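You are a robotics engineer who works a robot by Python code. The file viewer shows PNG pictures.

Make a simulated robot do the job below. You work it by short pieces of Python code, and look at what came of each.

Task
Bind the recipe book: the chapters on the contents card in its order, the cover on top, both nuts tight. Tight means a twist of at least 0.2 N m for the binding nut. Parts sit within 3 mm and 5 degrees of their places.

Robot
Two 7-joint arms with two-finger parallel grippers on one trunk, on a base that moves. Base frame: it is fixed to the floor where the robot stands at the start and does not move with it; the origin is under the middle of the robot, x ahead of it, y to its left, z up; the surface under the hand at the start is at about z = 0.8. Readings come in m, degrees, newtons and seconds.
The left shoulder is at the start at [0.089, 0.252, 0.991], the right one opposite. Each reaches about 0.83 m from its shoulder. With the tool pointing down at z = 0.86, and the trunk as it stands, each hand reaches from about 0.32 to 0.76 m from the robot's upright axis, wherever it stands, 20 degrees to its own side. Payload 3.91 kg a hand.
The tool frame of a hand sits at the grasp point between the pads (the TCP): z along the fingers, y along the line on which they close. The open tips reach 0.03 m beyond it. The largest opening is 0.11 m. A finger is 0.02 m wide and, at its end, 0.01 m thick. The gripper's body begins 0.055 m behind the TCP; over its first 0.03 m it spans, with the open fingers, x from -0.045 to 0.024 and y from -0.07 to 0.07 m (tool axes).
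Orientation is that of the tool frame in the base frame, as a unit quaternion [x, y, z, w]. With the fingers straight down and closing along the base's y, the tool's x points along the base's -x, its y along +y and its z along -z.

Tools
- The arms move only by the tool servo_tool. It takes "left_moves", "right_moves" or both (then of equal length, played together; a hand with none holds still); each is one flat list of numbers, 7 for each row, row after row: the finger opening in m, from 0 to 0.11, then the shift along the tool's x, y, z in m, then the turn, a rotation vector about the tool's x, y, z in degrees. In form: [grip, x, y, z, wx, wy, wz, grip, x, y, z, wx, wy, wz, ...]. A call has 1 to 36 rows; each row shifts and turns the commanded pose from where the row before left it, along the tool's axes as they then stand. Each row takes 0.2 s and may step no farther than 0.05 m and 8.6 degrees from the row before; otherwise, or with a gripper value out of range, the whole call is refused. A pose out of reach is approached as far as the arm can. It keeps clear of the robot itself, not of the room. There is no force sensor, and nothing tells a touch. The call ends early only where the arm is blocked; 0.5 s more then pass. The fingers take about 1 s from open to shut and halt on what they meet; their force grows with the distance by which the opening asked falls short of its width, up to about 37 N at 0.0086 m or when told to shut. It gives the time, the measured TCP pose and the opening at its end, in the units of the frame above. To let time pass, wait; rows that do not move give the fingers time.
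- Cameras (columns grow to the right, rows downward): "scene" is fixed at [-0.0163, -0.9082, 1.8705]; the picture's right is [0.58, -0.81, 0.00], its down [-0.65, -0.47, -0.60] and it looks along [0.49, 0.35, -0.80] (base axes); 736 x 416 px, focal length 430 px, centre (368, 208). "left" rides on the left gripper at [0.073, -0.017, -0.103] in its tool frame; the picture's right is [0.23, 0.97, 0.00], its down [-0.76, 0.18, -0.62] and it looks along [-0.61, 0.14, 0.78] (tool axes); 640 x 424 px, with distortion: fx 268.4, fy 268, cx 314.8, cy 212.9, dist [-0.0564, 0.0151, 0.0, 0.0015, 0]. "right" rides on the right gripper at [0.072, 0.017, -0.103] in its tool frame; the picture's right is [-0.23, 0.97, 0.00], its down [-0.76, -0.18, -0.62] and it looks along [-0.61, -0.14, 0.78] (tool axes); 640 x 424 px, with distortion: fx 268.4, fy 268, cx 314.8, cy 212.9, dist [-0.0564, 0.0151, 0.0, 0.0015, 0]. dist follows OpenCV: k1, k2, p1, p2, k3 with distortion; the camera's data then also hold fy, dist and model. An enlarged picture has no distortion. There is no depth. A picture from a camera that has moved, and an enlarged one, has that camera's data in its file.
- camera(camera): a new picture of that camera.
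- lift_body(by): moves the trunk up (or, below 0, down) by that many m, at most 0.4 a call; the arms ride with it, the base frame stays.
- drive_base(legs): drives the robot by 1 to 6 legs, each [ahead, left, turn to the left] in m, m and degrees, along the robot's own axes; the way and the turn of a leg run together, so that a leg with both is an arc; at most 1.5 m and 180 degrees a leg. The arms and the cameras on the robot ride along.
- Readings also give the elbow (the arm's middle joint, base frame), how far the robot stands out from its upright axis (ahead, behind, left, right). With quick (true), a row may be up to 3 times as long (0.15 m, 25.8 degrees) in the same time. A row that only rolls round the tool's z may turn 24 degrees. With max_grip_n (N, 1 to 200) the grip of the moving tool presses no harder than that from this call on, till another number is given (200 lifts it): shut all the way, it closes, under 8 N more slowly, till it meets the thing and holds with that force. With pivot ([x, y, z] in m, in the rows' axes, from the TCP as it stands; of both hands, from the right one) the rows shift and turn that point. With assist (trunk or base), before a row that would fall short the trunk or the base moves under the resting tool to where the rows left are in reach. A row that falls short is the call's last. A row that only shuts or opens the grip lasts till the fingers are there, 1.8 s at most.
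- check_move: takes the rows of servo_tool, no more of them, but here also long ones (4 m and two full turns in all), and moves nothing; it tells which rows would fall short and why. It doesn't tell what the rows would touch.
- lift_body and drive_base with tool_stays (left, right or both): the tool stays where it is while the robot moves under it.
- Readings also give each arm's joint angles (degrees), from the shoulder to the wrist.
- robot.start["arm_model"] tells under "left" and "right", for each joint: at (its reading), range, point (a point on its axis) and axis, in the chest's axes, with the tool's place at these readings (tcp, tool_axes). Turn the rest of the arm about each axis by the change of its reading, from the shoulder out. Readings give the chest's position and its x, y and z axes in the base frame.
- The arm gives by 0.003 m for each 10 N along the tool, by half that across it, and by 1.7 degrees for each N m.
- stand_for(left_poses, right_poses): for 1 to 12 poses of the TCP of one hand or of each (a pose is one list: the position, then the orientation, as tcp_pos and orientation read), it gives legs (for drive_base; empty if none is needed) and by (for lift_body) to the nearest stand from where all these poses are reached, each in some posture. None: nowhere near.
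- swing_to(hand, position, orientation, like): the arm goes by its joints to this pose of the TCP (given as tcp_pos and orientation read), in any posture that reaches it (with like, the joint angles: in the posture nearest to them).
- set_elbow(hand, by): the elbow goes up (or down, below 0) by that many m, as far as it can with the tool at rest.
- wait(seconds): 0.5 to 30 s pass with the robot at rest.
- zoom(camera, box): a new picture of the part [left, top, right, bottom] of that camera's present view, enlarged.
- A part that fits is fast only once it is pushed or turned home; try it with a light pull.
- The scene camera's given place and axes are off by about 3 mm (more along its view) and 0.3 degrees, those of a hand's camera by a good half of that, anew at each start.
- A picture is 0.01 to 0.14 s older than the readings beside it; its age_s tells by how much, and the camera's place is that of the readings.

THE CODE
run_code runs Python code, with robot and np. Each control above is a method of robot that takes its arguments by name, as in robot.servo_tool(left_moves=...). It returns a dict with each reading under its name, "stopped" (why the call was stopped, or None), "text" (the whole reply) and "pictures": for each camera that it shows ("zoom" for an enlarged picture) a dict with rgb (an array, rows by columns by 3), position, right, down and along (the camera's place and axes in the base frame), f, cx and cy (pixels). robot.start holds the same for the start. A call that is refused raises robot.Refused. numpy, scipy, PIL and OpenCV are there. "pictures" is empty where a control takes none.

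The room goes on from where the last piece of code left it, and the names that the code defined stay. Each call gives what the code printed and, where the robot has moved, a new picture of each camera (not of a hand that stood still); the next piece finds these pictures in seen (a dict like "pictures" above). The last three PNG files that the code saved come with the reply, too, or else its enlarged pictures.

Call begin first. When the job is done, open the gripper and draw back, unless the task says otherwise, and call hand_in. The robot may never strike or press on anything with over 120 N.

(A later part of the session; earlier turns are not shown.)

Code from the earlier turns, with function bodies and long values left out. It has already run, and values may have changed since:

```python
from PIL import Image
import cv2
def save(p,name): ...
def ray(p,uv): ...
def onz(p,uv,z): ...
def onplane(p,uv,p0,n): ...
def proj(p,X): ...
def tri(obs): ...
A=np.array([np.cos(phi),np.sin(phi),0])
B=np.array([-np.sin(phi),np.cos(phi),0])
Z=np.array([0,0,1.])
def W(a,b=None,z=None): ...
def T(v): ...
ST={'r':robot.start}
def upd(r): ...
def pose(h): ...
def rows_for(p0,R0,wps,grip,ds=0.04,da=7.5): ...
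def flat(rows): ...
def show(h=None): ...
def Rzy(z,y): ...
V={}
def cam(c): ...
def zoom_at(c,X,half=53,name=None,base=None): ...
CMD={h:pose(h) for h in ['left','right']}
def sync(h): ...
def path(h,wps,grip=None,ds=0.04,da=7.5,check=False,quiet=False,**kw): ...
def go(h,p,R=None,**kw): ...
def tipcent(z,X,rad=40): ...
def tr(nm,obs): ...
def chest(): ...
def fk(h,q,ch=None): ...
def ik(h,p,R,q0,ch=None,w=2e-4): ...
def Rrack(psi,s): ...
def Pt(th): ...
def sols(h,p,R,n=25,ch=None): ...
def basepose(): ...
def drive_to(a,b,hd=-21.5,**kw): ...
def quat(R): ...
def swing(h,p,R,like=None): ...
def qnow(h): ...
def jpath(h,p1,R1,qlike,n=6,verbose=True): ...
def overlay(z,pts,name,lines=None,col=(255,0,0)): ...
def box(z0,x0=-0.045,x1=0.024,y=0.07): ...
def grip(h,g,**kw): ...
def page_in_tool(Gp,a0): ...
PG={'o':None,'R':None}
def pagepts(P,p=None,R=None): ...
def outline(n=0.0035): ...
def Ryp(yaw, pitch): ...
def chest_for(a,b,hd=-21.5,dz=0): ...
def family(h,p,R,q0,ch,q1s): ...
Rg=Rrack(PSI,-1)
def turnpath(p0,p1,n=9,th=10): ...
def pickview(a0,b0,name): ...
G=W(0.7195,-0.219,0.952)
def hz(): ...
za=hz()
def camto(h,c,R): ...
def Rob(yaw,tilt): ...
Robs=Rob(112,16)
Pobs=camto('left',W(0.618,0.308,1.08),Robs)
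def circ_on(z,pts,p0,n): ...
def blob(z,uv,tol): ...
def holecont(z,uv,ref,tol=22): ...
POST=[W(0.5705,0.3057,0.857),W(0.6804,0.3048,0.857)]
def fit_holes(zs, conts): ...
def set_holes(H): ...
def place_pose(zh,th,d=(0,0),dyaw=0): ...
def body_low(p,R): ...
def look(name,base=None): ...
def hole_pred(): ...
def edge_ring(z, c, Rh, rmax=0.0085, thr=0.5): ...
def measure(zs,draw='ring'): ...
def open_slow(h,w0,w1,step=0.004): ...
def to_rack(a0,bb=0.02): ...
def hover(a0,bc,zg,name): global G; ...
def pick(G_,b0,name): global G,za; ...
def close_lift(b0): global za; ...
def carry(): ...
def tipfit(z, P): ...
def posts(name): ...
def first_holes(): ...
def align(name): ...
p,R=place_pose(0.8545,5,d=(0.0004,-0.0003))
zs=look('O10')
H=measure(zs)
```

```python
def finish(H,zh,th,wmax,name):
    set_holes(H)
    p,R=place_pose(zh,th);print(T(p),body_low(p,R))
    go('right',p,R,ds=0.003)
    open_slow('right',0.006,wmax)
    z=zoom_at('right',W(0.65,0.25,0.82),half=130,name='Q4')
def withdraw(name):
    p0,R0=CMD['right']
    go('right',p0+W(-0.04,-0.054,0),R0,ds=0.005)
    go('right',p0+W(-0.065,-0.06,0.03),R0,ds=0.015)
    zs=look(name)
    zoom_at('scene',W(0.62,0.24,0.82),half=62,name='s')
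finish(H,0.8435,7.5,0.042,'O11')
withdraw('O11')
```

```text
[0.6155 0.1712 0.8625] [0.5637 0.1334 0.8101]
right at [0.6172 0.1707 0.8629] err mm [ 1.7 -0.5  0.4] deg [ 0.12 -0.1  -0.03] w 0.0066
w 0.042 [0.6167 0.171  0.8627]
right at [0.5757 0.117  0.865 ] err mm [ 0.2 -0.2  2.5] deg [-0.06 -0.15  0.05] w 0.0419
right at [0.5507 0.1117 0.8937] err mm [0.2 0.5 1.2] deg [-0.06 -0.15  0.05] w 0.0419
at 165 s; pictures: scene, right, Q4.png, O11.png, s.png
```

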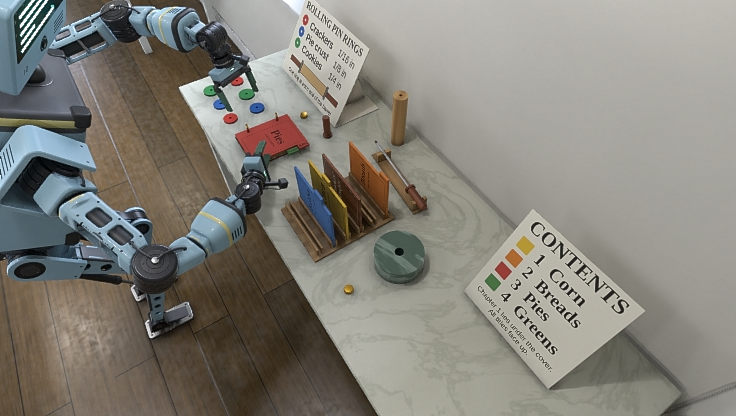

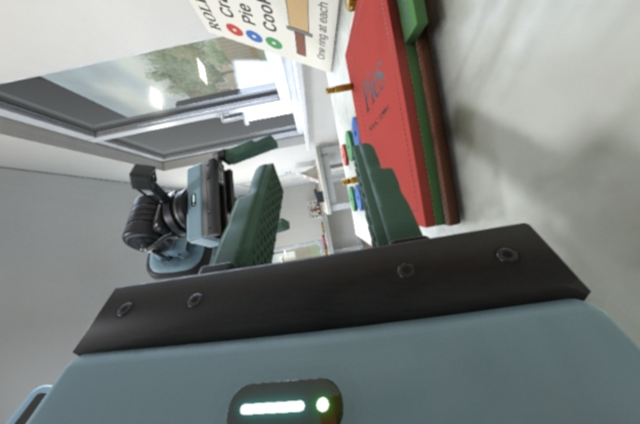

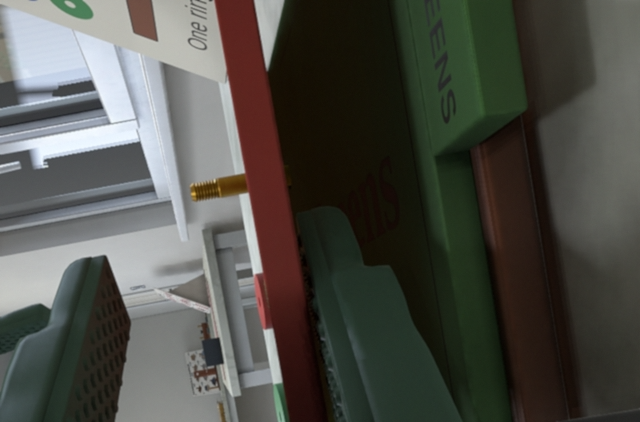

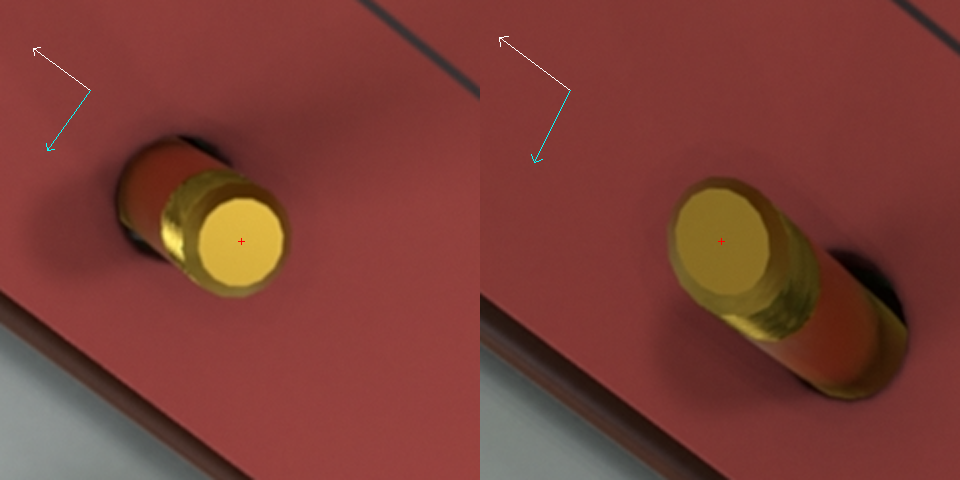

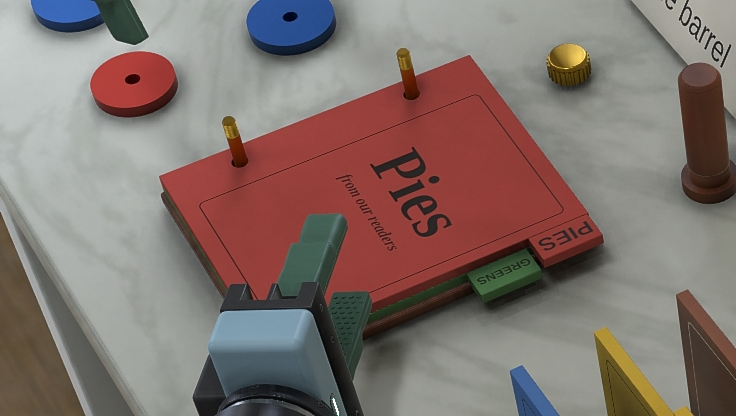

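```python
to_rack(0.75,0.0)
hover(0.768,-0.156,0.961,'R12')
```

```text
right at [0.5193 0.168  1.1292] err mm [-0.7 -2.  -0.8] deg [ 0.32 -0.22 -0.12] w 0.0301
base (array([0.1444, 0.0035]), -20.0)
left tcp(T) [0.6273 0.1728 1.0986] w 0.1102 z [ 0.1052 -0.261  -0.9596] y [-0.9283 -0.3719 -0.0006] 
   q [147.3, 43.1, -91.0, 102.5, -64.9, 86.2, -7.6] elbow [0.4359 0.4649 1.2063]
right tcp(T) [ 0.6891 -0.207   1.129 ] w 0.0301 z [ 0.0036  0.5789 -0.8154] y [ 1.     -0.0043  0.0014] 
   q [128.3, 46.9, -66.4, 84.3, -61.2, 94.1, -41.4] elbow [ 0.4652 -0.4641  1.1304]
right at [ 0.7659 -0.1822  1.0998] err mm [-2.1  1.8 -1.2] deg [ 0.12 -0.12  0.01] w 0.0301
right at [ 0.7666 -0.1682  1.0356] err mm [-1.4  0.8 -0.4] deg [ 0.12 -0.12  0.01] w 0.0301
right tcp(T) [ 0.7666 -0.1682  1.0356] w 0.0301 z [ 0.0017  0.5753 -0.8179] y [1.     0.0001 0.0022] 
   q [120.2, 36.1, -69.6, 69.9, -69.1, 87.6, -52.0] elbow [ 0.5044 -0.415   1.0966]
at 178 s; pictures: scene, right, left, R12z.png
```

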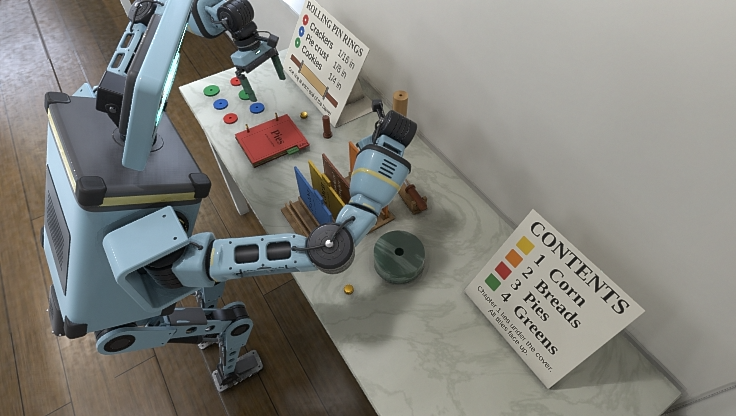

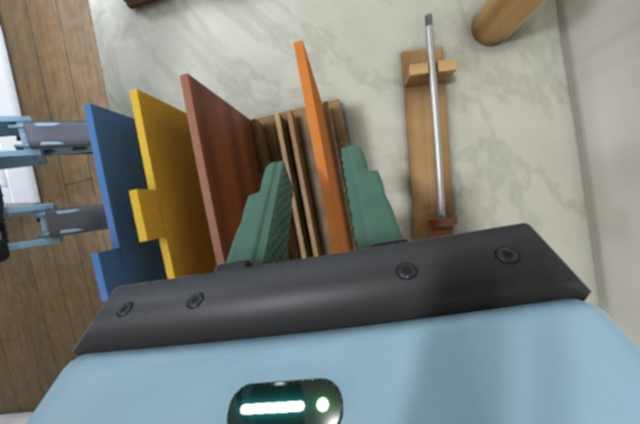

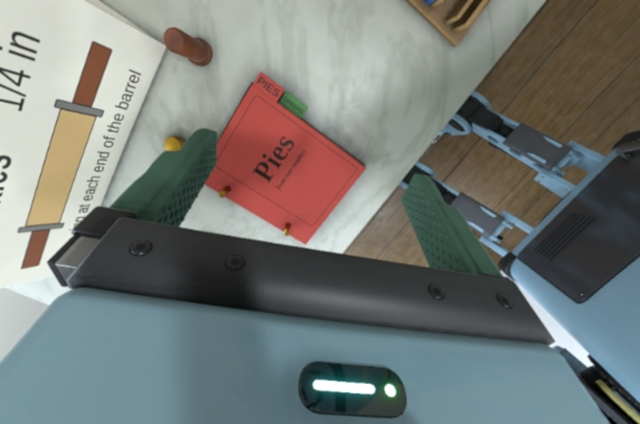

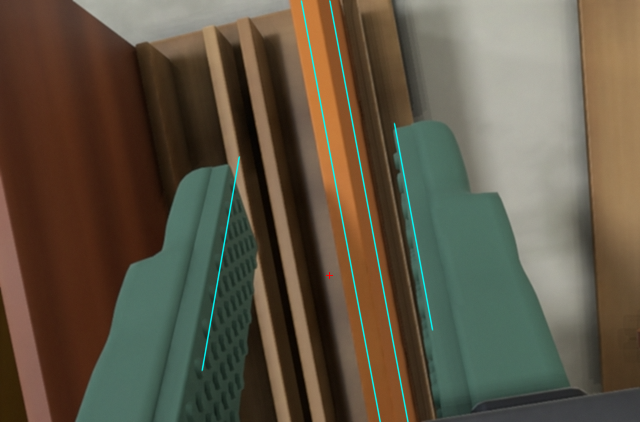

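```python
pick(W(0.767,-0.164,0.962),-0.254,'R13')
```

```text
right at [ 0.7665 -0.1623  0.9977] err mm [-0.5  1.7  0.7] deg [ 0.12 -0.12  0.01] w 0.0301
right at [ 0.7662 -0.1635  0.9669] err mm [-0.8  0.5  4.9] deg [-0.66 -0.43 -0.06] w 0.0301
at 180 s; pictures: scene, right, R13z.png
```

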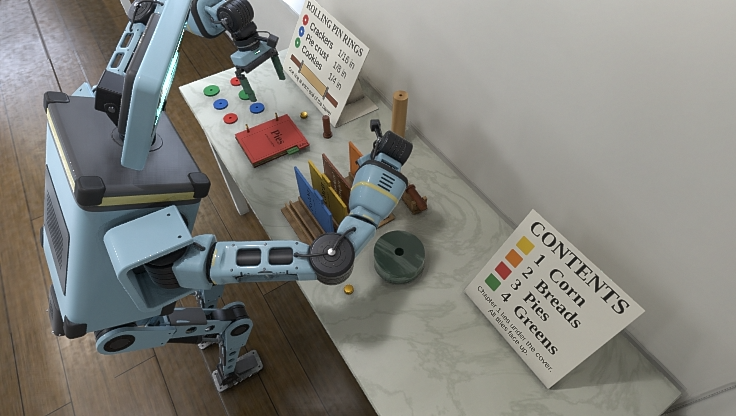

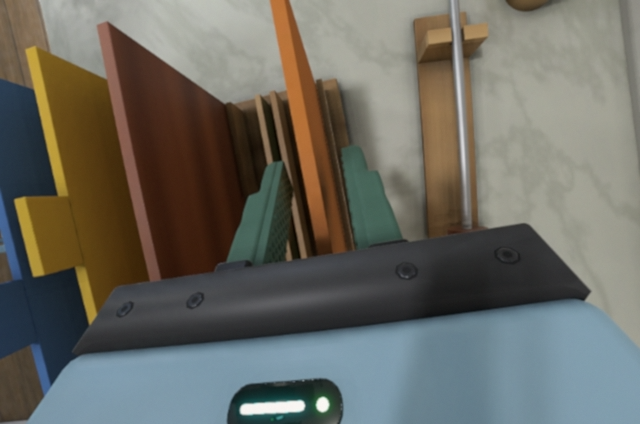

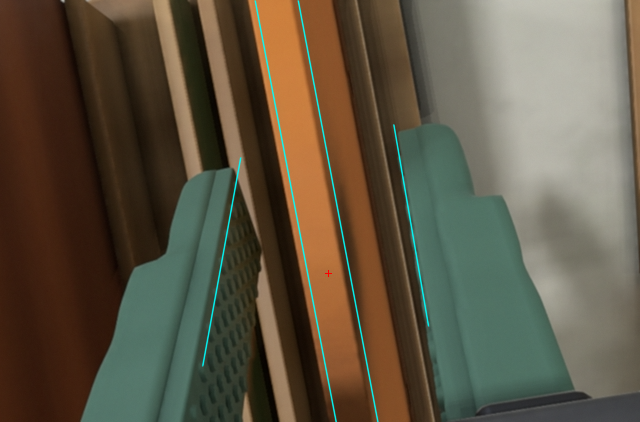

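```python
go('right',G+Z*0.025,Rg,ds=0.012)
PSI=63;Rg=Rrack(PSI,-1);Rt=Ryp(-90,80)@Rg
G=W(0.7665,-0.163,0.963)
go('right',G+Z*0.025,Rg)
go('right',G+Z*0.006,Rg,ds=0.008)
go('right',G,Rg,ds=0.003)
pickview(T(pose('right')[0])[0],-0.254,'R14')
```

```text
right at [ 0.7666 -0.1612  0.9863] err mm [-0.4  2.8 -0.7] deg [ 0.03 -0.06  0.03] w 0.0301
right at [ 0.767  -0.1624  0.9886] err mm [0.5 0.6 0.6] deg [ 0.15 -0.01  0.02] w 0.0301
right at [ 0.766  -0.162   0.9688] err mm [-0.5  1.  -0.2] deg [ 0.09 -0.11 -0.  ] w 0.0301
right at [ 0.7659 -0.1615  0.9628] err mm [-0.6  1.5 -0.2] deg [ 0.15 -0.01  0.02] w 0.0301
at 184 s; pictures: scene, right, R14z.png
```

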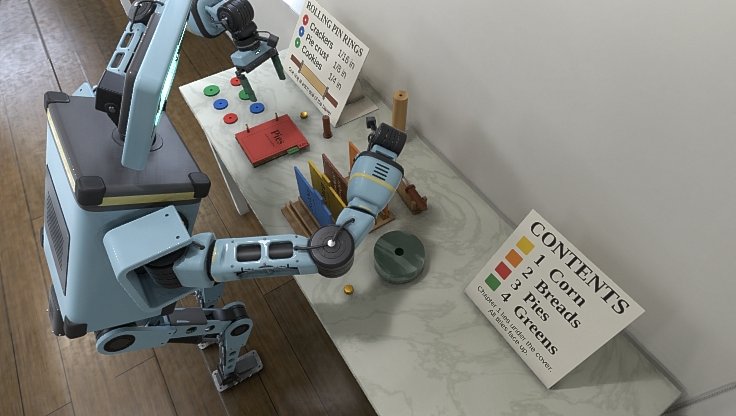

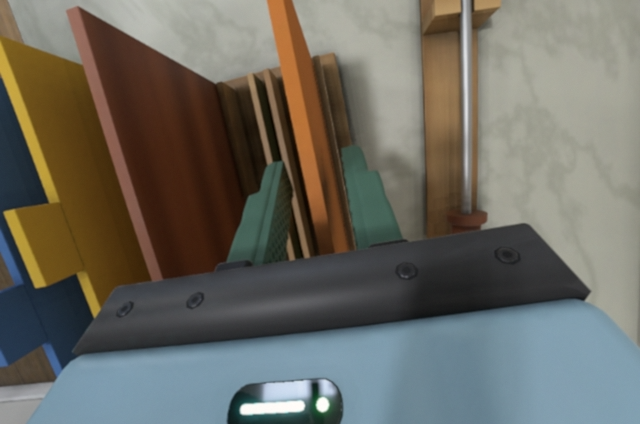

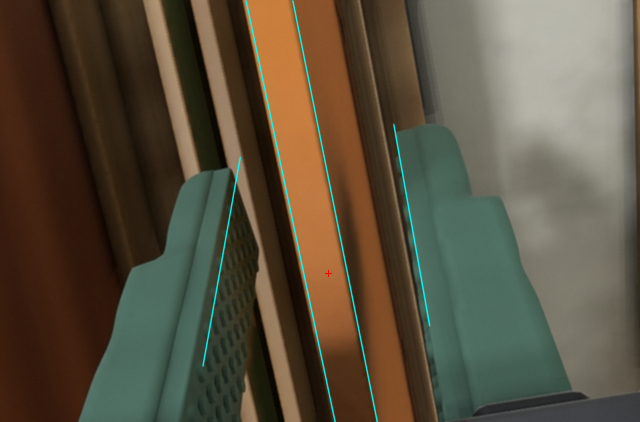

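```python
def hz(): return robot.zoom(camera='right',box=[180,0,420,160])['pictures']['zoom']
close_lift(-0.254)
z=zoom_at('left',pagepts([(-0.06,0.15,0)])[0],half=130,name='s') if proj(cam('left'),pagepts([(-0.06,0.15,0)]))[0][1]>0 else zoom_at('scene',pagepts([(-0.06,0.15,0)])[0],half=70,name='s')
overlay(z,[pose('right')[0]],'s',[pagepts(outline())])
```

```text
right width 0.0065 [ 0.7659 -0.1615  0.963 ]
right at [ 0.7665 -0.1626  1.0039] err mm [0.  0.4 0.9] deg [ 0.15 -0.01  0.02] w 0.0065
at 188 s; pictures: scene, right, cmp.png, s.png
```

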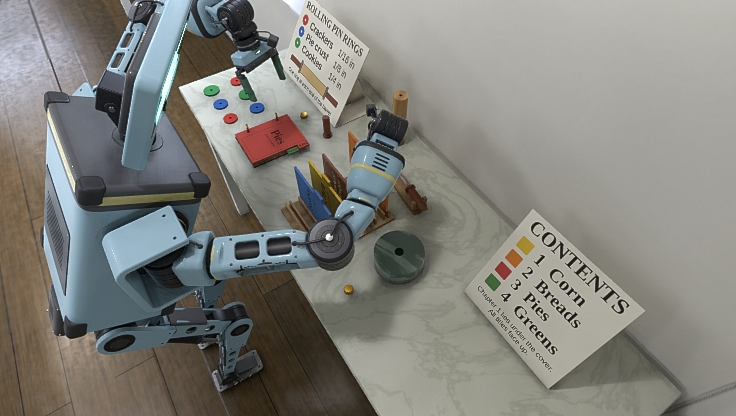

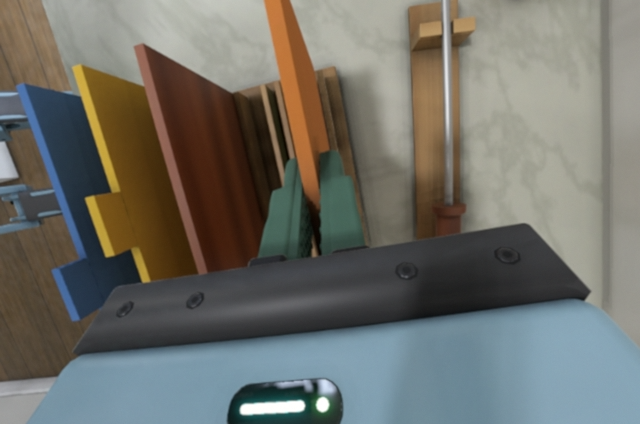

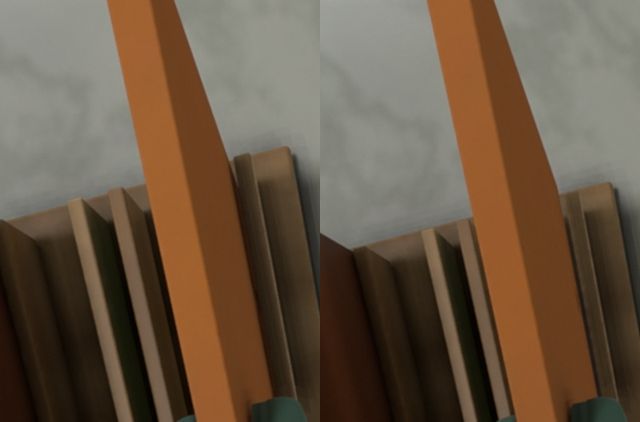

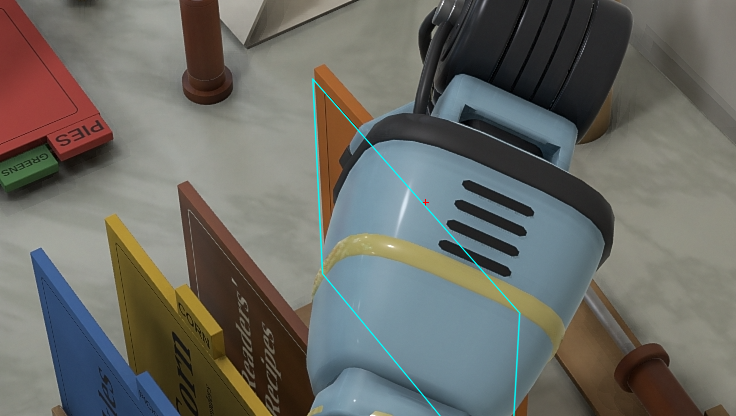

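```python
carry()
posts('O12');first_holes()
```

```text
right at [ 0.7658 -0.1623  1.1739] err mm [-0.7  0.7  0.9] deg [0.03 0.04 0.07] w 0.0065
base (array([-0.0374,  0.3693]), -19.8)
right at [0.6018 0.1528 1.0012] err mm [ 1.8 -2.2  1.2] deg [-0.24 -0.05  0.32] w 0.0065
right at [0.5845 0.1335 0.8929] err mm [ 2.  -0.4  0.3] deg [ 0.1  -0.05 -0.11] w 0.0065
left at [0.585  0.3408 0.9604] err mm [-1.6  0.4 -0.5] deg [-0.01 -0.02 -0.01] w 0.1102
left tcp(T) [0.585  0.3408 0.9604] w 0.1102 z [ 0.1035 -0.2558 -0.9612] y [-0.9272 -0.3745 -0.0002] 
   q [129.7, 2.7, -96.4, 58.4, -74.9, 74.3, -15.2] elbow [0.3578 0.6165 1.1417]
right tcp(T) [0.5842 0.1338 0.8932] w 0.0065 z [ 0.4665  0.8777 -0.1098] y [-0.0025 -0.1228 -0.9924] 
   q [71.9, 54.6, -48.8, 86.5, -32.0, 37.6, 0.1] elbow [ 0.2058 -0.1344  0.9435]
tip [0.5692 0.3053 0.857 ] dia 0.0059 2e-05 moved mm [0.6 1.2 0. ]
tip [0.6788 0.3037 0.857 ] dia 0.0059 3e-05 moved mm [0.5 1.2 0. ]
spacing 0.10960932218088487
first [array([-0.6,  1.2, -1.1]), array([-0.6,  1.8, -1.2])] [np.float64(0.0098), np.float64(0.0098)]
dia [np.float64(0.0098), np.float64(0.0098)] top z [np.float64(0.8784), np.float64(0.8782)] underside minus post mm [array([-31.3, -34.5,  14.5]), array([-30.9, -33.8,  14.3])]
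at 203 s; pictures: scene, right, left, cmp.png, tips.png, ring.png
```

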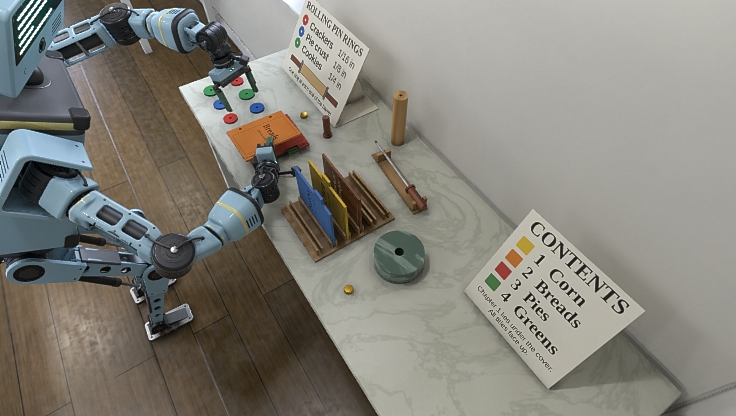

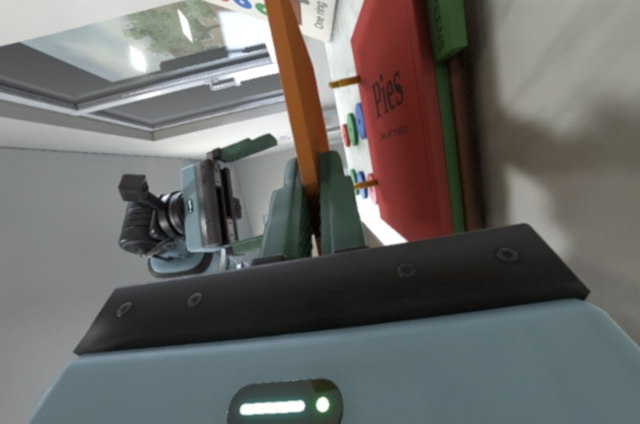

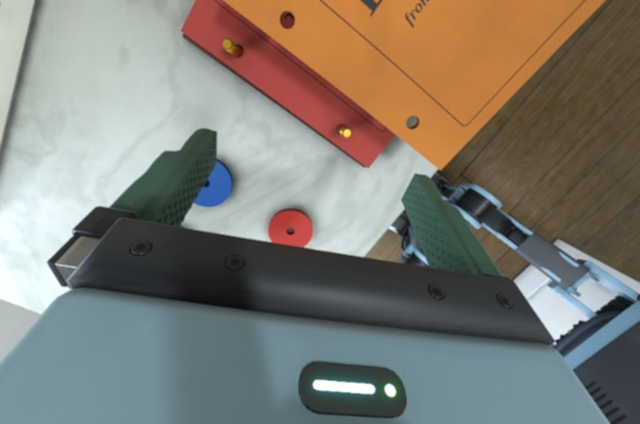

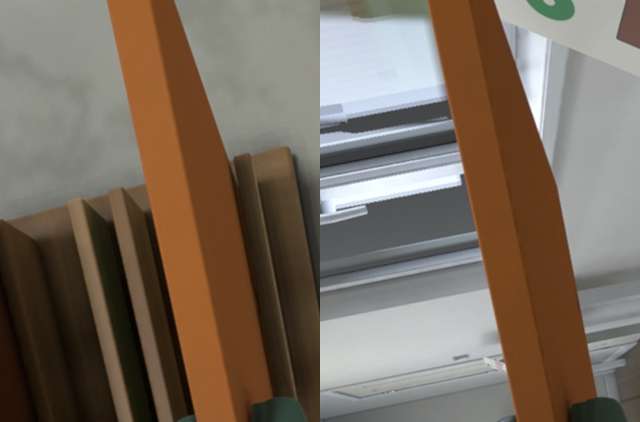

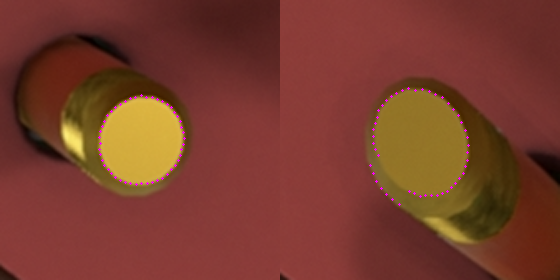

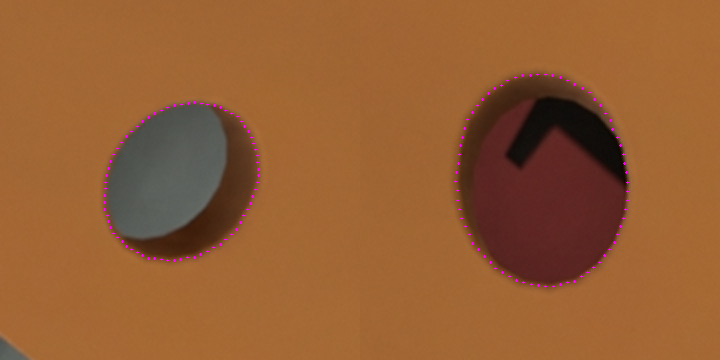

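```python
align('O13')
```

```text
right at [0.6152 0.1669 0.8805] err mm [ 2.5 -0.3  1.1] deg [-0.1  -0.14 -0.01] w 0.0065
dia [np.float64(0.0098), np.float64(0.0098)] top z [np.float64(0.8696), np.float64(0.87)] underside minus post mm [array([-0.6, -1. ,  5.6]), array([-0.2, -1.1,  6. ])]
right at [0.6164 0.1679 0.8757] err mm [ 3.  -0.   0.2] deg [-0.31 -0.48 -0.06] w 0.0065
dia [np.float64(0.0098), np.float64(0.0098)] top z [np.float64(0.8643), np.float64(0.865)] underside minus post mm [array([-0.6, -0.5,  0.3]), array([-0.2, -0.5,  1. ])]
at 205 s; pictures: scene, right, O13.png, ring.png
```

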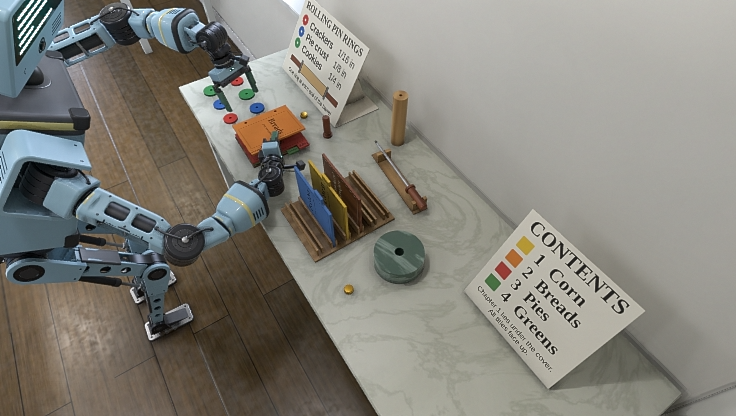

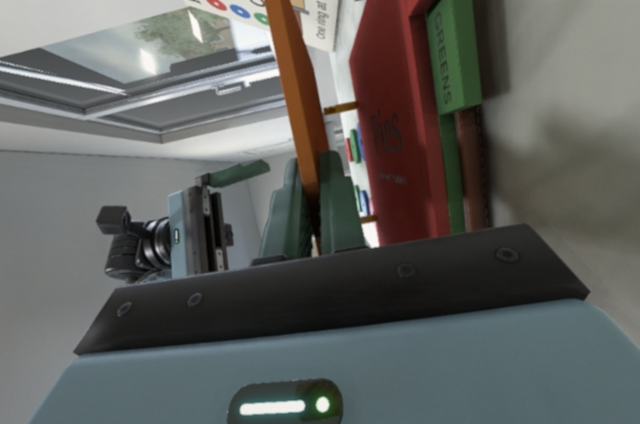

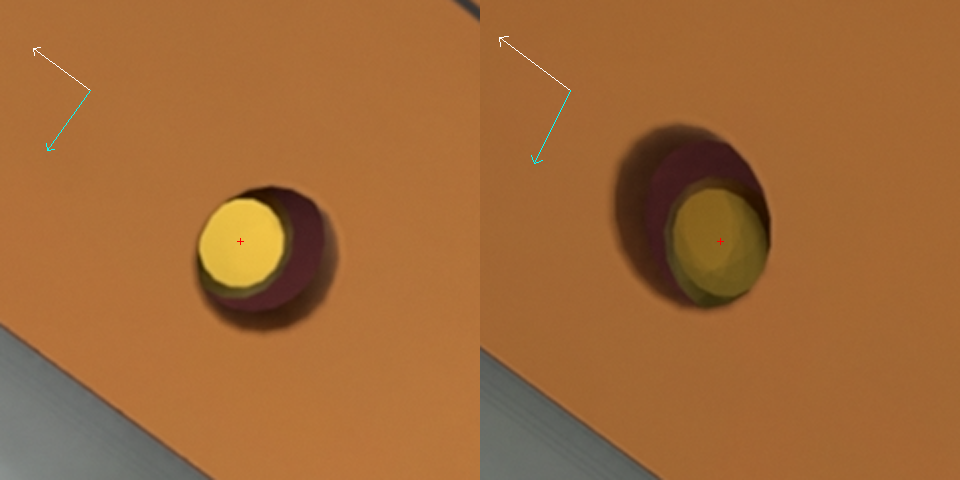

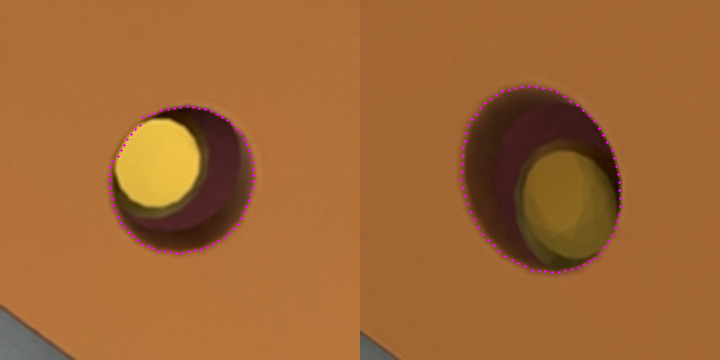

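```python
p,R=place_pose(0.8545,5,d=(-0.0001,-0.0004))
go('right',p,R,ds=0.002)
zs=look('O14');H=measure(zs)
```

```text
right at [0.6151 0.1673 0.8679] err mm [ 1.4 -0.4 -0.5] deg [-0.33 -0.27 -0.17] w 0.0065
dia [np.float64(0.0098), np.float64(0.0097)] top z [np.float64(0.8578), np.float64(0.8573)] underside minus post mm [array([ 0.5, -0.8, -6.2]), array([ 0.9, -0.8, -6.6])]
at 206 s; pictures: scene, right, O14.png, ring.png
```

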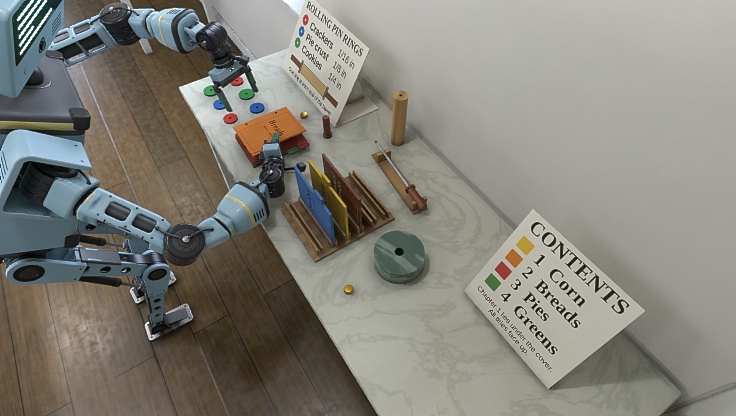

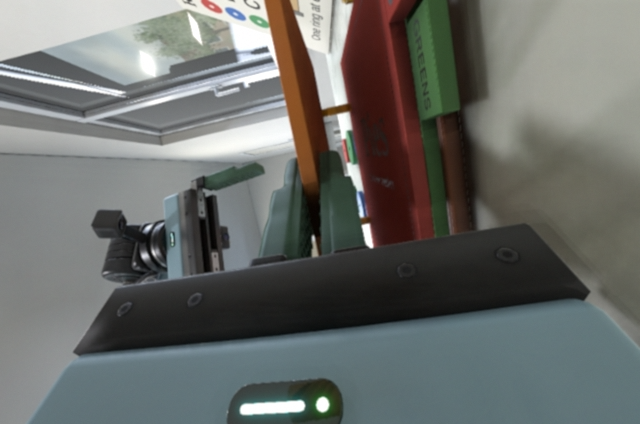

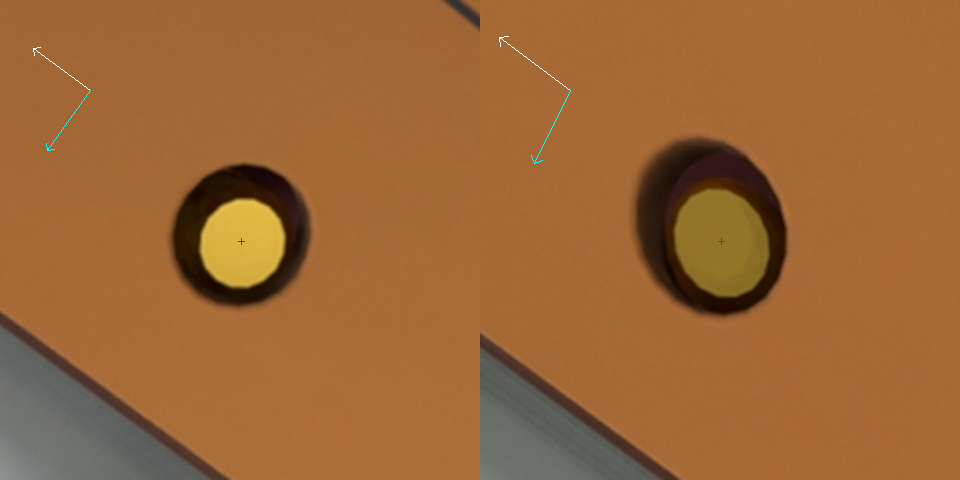

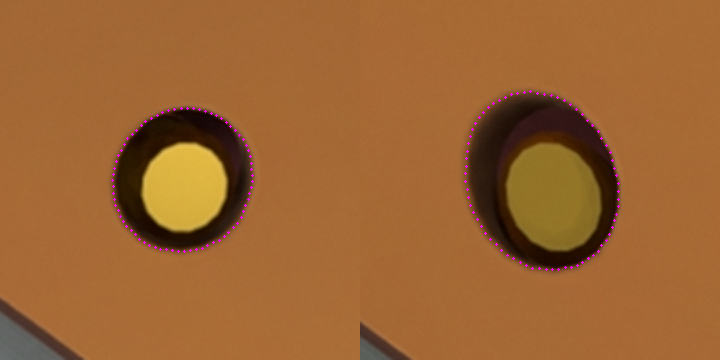

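```python
finish(H,0.8435,7.0,0.030,'O15')
withdraw('O15')
```

```text
[0.613  0.1688 0.8625] [0.5656 0.1251 0.8105]
right at [0.6151 0.1677 0.8605] err mm [ 2.1 -1.  -2. ] deg [ 0.02 -0.24 -0.46] w 0.0065
w 0.0298 [0.6156 0.1678 0.8606]
right at [0.5747 0.116  0.8614] err mm [ 1.7  1.2 -1.1] deg [-0.3  -0.19  0.05] w 0.0299
right at [0.5497 0.1097 0.8913] err mm [ 1.7  1.  -1.2] deg [-0.3  -0.11  0.12] w 0.0299
at 213 s; pictures: scene, right, Q4.png, O15.png, s.png
```

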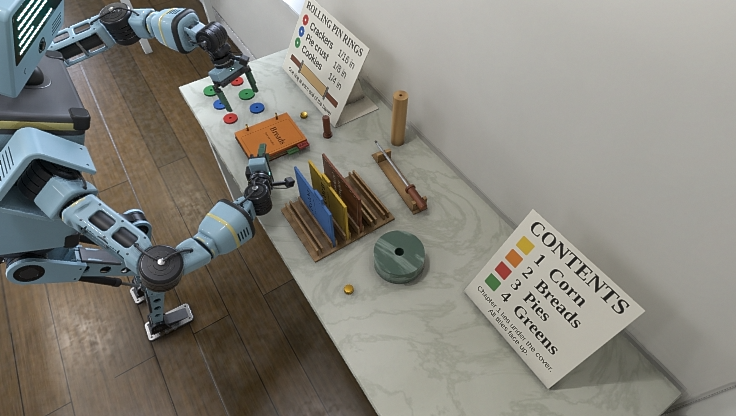

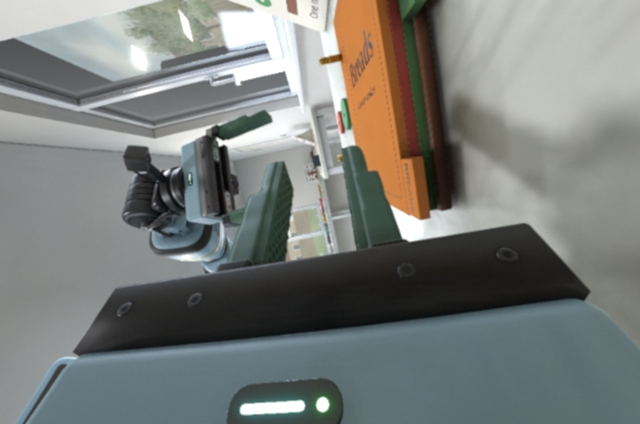

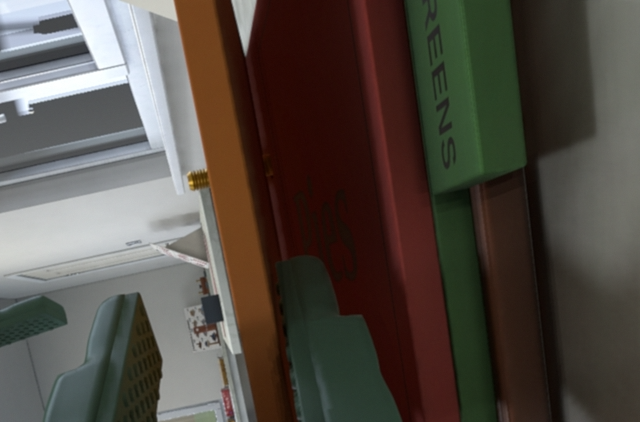

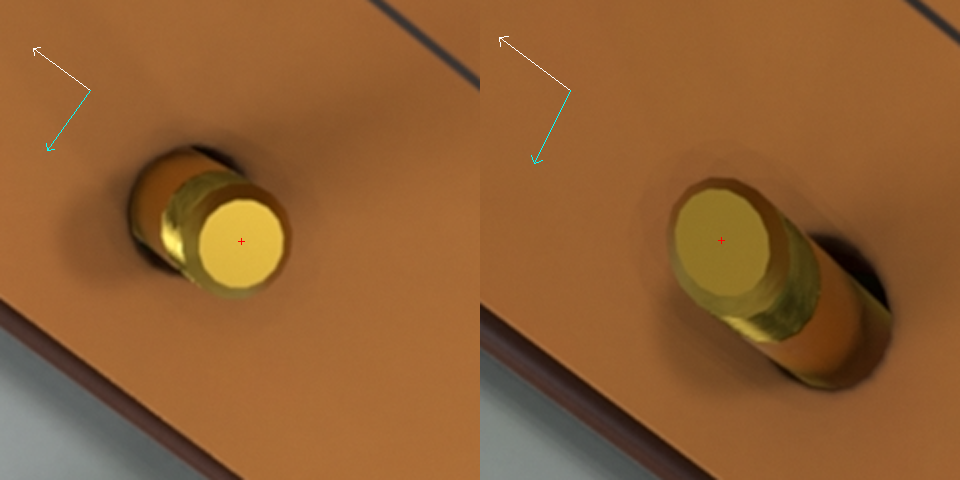

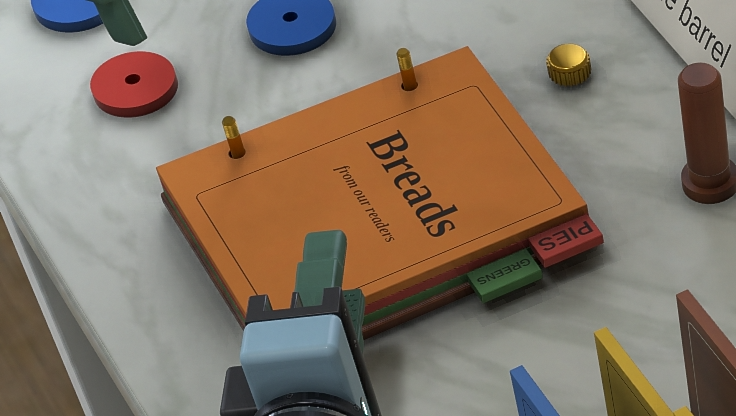

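```python
to_rack(0.63,0.01)
hover(0.631,-0.154,0.962,'R15')
```

```text
right at [0.5206 0.1708 1.1267] err mm [ 0.6  0.8 -3.3] deg [-0.46 -0.03 -0.02] w 0.0299
base (array([0.0247, 0.0131]), -21.5)
left tcp(T) [0.5265 0.1811 1.098 ] w 0.1102 z [ 0.0956 -0.2618 -0.9604] y [-0.9376 -0.3476  0.0014] 
   q [146.3, 43.0, -91.0, 100.2, -65.3, 86.9, -10.1] elbow [0.3321 0.4729 1.1999]
right tcp(T) [ 0.5729 -0.2005  1.1272] w 0.0299 z [ 0.012   0.4477 -0.8941] y [ 0.9996 -0.0269 -0.    ] 
   q [126.2, 41.4, -60.8, 82.5, -70.4, 103.0, -38.1] elbow [ 0.361  -0.437   1.1305]
right at [ 0.6326 -0.1846  1.1044] err mm [ 1.6 -2.6  2.4] deg [0.31 0.02 0.03] w 0.0299
right at [ 0.632  -0.1669  1.0373] err mm [1.  0.1 0.3] deg [ 0.34 -0.14 -0.01] w 0.0299
right tcp(T) [ 0.632  -0.1669  1.0373] w 0.0299 z [ 0.0022  0.4593 -0.8883] y [ 1.     -0.0002  0.0024] 
   q [118.5, 34.3, -64.1, 73.6, -77.7, 95.3, -47.4] elbow [ 0.3866 -0.4048  1.0894]
at 227 s; pictures: scene, right, left, R15z.png
```

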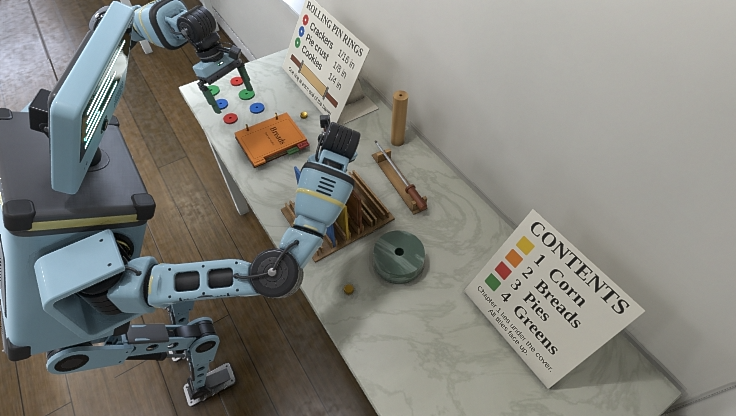

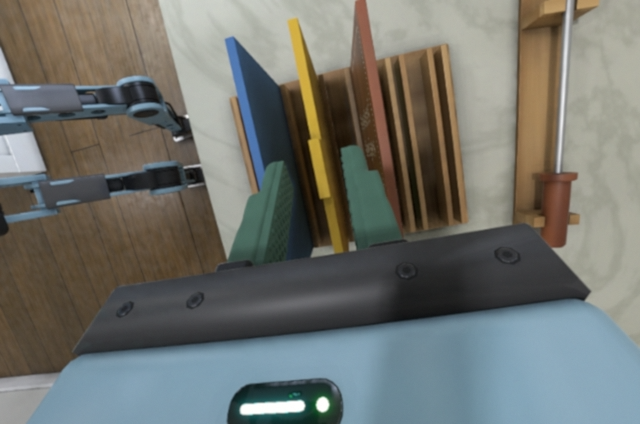

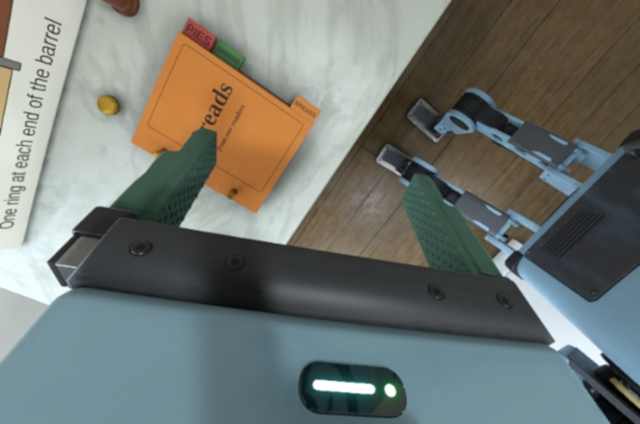

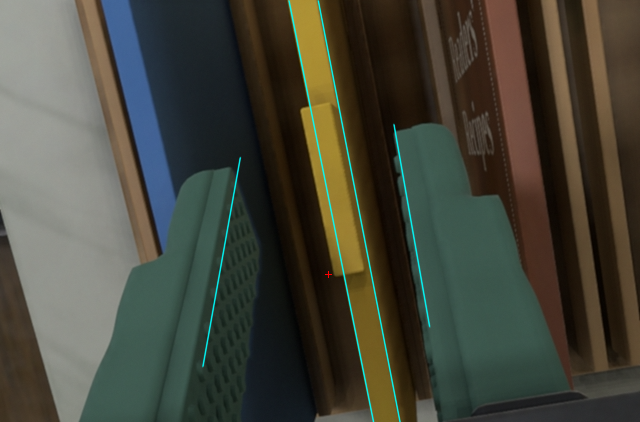

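```python
pick(W(0.6305,-0.159,0.962),-0.254,'R16')
if abs(T(pose('right')[0])[2]-0.962)<0.003: close_lift(-0.254)
```

```text
right at [ 0.6311 -0.1602  0.9998] err mm [ 0.6 -1.2  2.8] deg [ 0.34 -0.14 -0.01] w 0.0299
right at [ 0.6308 -0.1595  0.9626] err mm [ 0.3 -0.5  0.6] deg [0.31 0.02 0.03] w 0.0299
right width 0.0067 [ 0.6308 -0.1596  0.9623]
right at [ 0.6317 -0.1579  1.0021] err mm [1.2 1.1 0.1] deg [0.31 0.02 0.03] w 0.0067
at 232 s; pictures: scene, right, R16z.png, cmp.png
```

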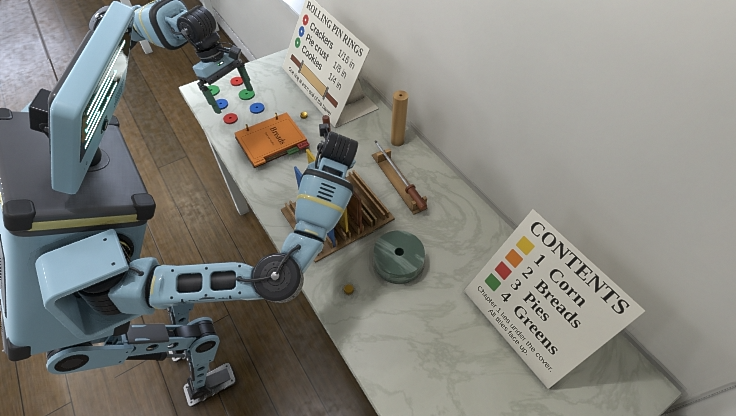

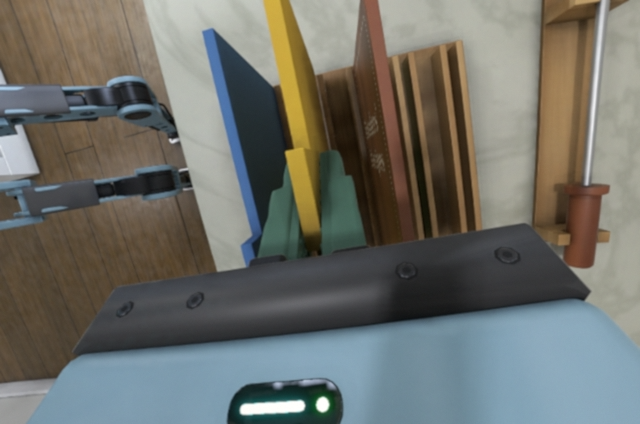

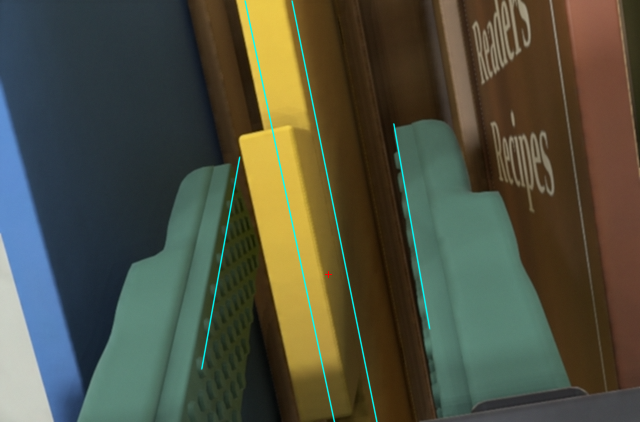

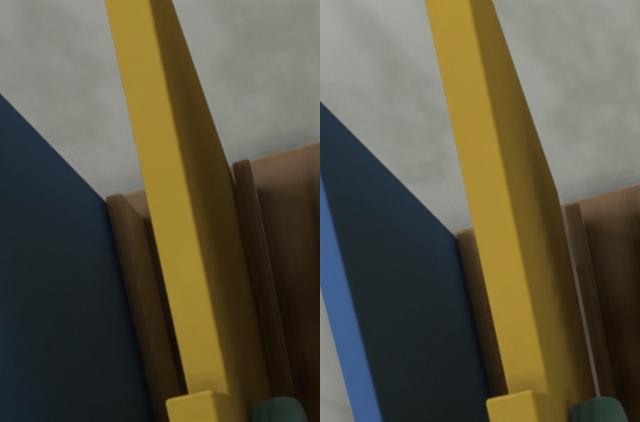

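```python
carry()
posts('O16');first_holes()
```

```text
right at [ 0.6319 -0.1586  1.1721] err mm [1.4 0.4 0.1] deg [ 0.34 -0.14 -0.01] w 0.0067
base (array([-0.0354,  0.3731]), -21.2)
right at [0.6004 0.1558 0.9988] err mm [ 0.4  0.8 -1.2] deg [-0.07 -0.01 -0.12] w 0.0067
right at [0.5828 0.1374 0.8933] err mm [-2.1  1.5  0.8] deg [-0.07 -0.21 -0.27] w 0.0067
left at [0.5862 0.341  0.9601] err mm [-0.4  0.6 -0.8] deg [ 0.26 -0.03 -0.24] w 0.1102
left tcp(T) [0.5862 0.341  0.9601] w 0.1102 z [ 0.1027 -0.2516 -0.9624] y [-0.9287 -0.3708 -0.0022] 
   q [130.0, 4.2, -96.4, 60.5, -75.6, 74.3, -13.2] elbow [0.3688 0.6264 1.1392]
right tcp(T) [0.583  0.1372 0.8934] w 0.0067 z [ 0.4679  0.8772 -0.108 ] y [ 0.0016 -0.123  -0.9924] 
   q [68.5, 50.3, -41.2, 85.5, -41.4, 41.3, 5.8] elbow [ 0.1992 -0.1197  0.9231]
tip [0.5692 0.3059 0.857 ] dia 0.006 2e-05 moved mm [0.  0.7 0. ]
tip [0.6794 0.3042 0.857 ] dia 0.0059 2e-05 moved mm [0.7 0.5 0. ]
spacing 0.11024923039998852
first [array([-5. ,  0.6, -0.6]), array([-5. ,  1.2, -0.3])] [np.float64(0.0099), np.float64(0.0098)]
dia [np.float64(0.0098), np.float64(0.0097)] top z [np.float64(0.8788), np.float64(0.8791)] underside minus post mm [array([-35.4, -34.5,  14.8]), array([-35.6, -33.8,  15.1])]
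at 247 s; pictures: scene, right, left, cmp.png, tips.png, ring.png
```

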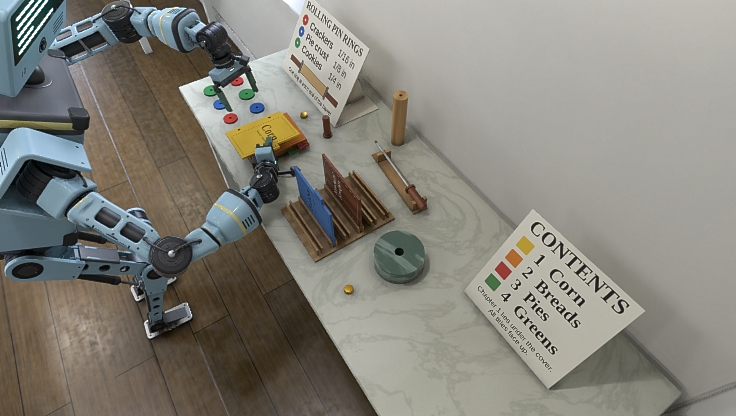

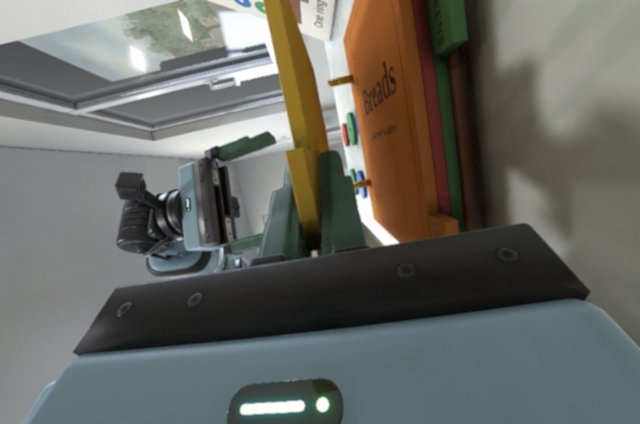

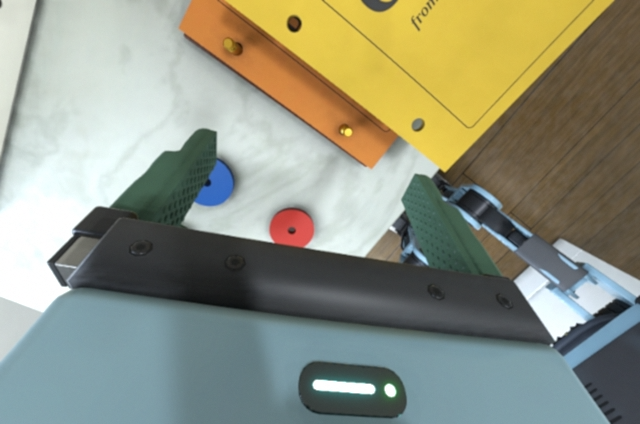

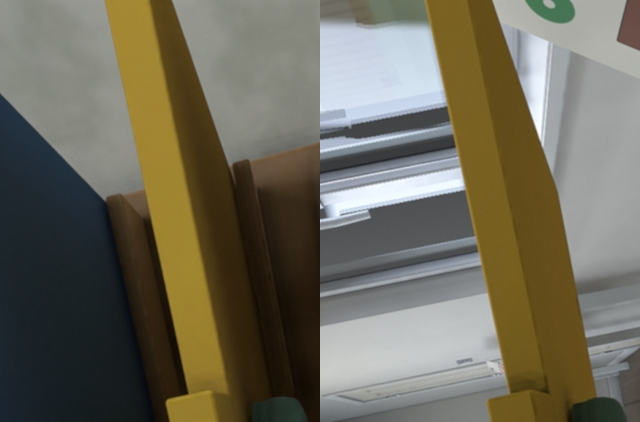

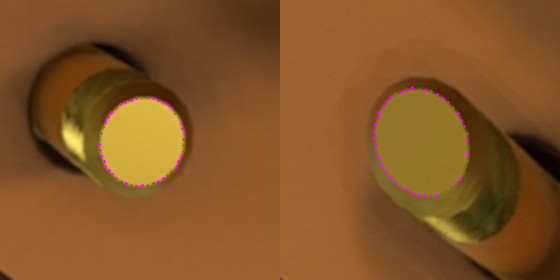

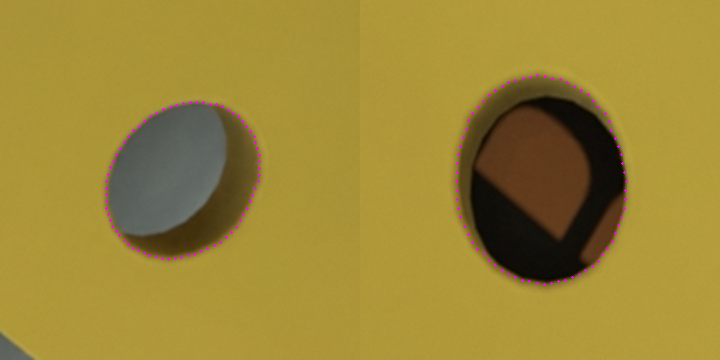

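```python
align('O17')
```

```text
right at [0.6177 0.1691 0.8778] err mm [-1.8  0.  -0.9] deg [-0.25  0.03 -0.03] w 0.0067
dia [np.float64(0.0097), np.float64(0.0098)] top z [np.float64(0.8686), np.float64(0.8681)] underside minus post mm [array([ 1.4, -2.2,  4.6]), array([ 1.1, -1.8,  4.1])]
right at [0.6166 0.1712 0.8747] err mm [-1.2  0.4 -1.2] deg [-0.21 -0.17 -0.28] w 0.0067
dia [np.float64(0.0098), np.float64(0.0097)] top z [np.float64(0.8652), np.float64(0.8656)] underside minus post mm [array([1.8, 0.2, 1.2]), array([ 1.5, -0.4,  1.6])]
at 250 s; pictures: scene, right, O17.png, ring.png
```

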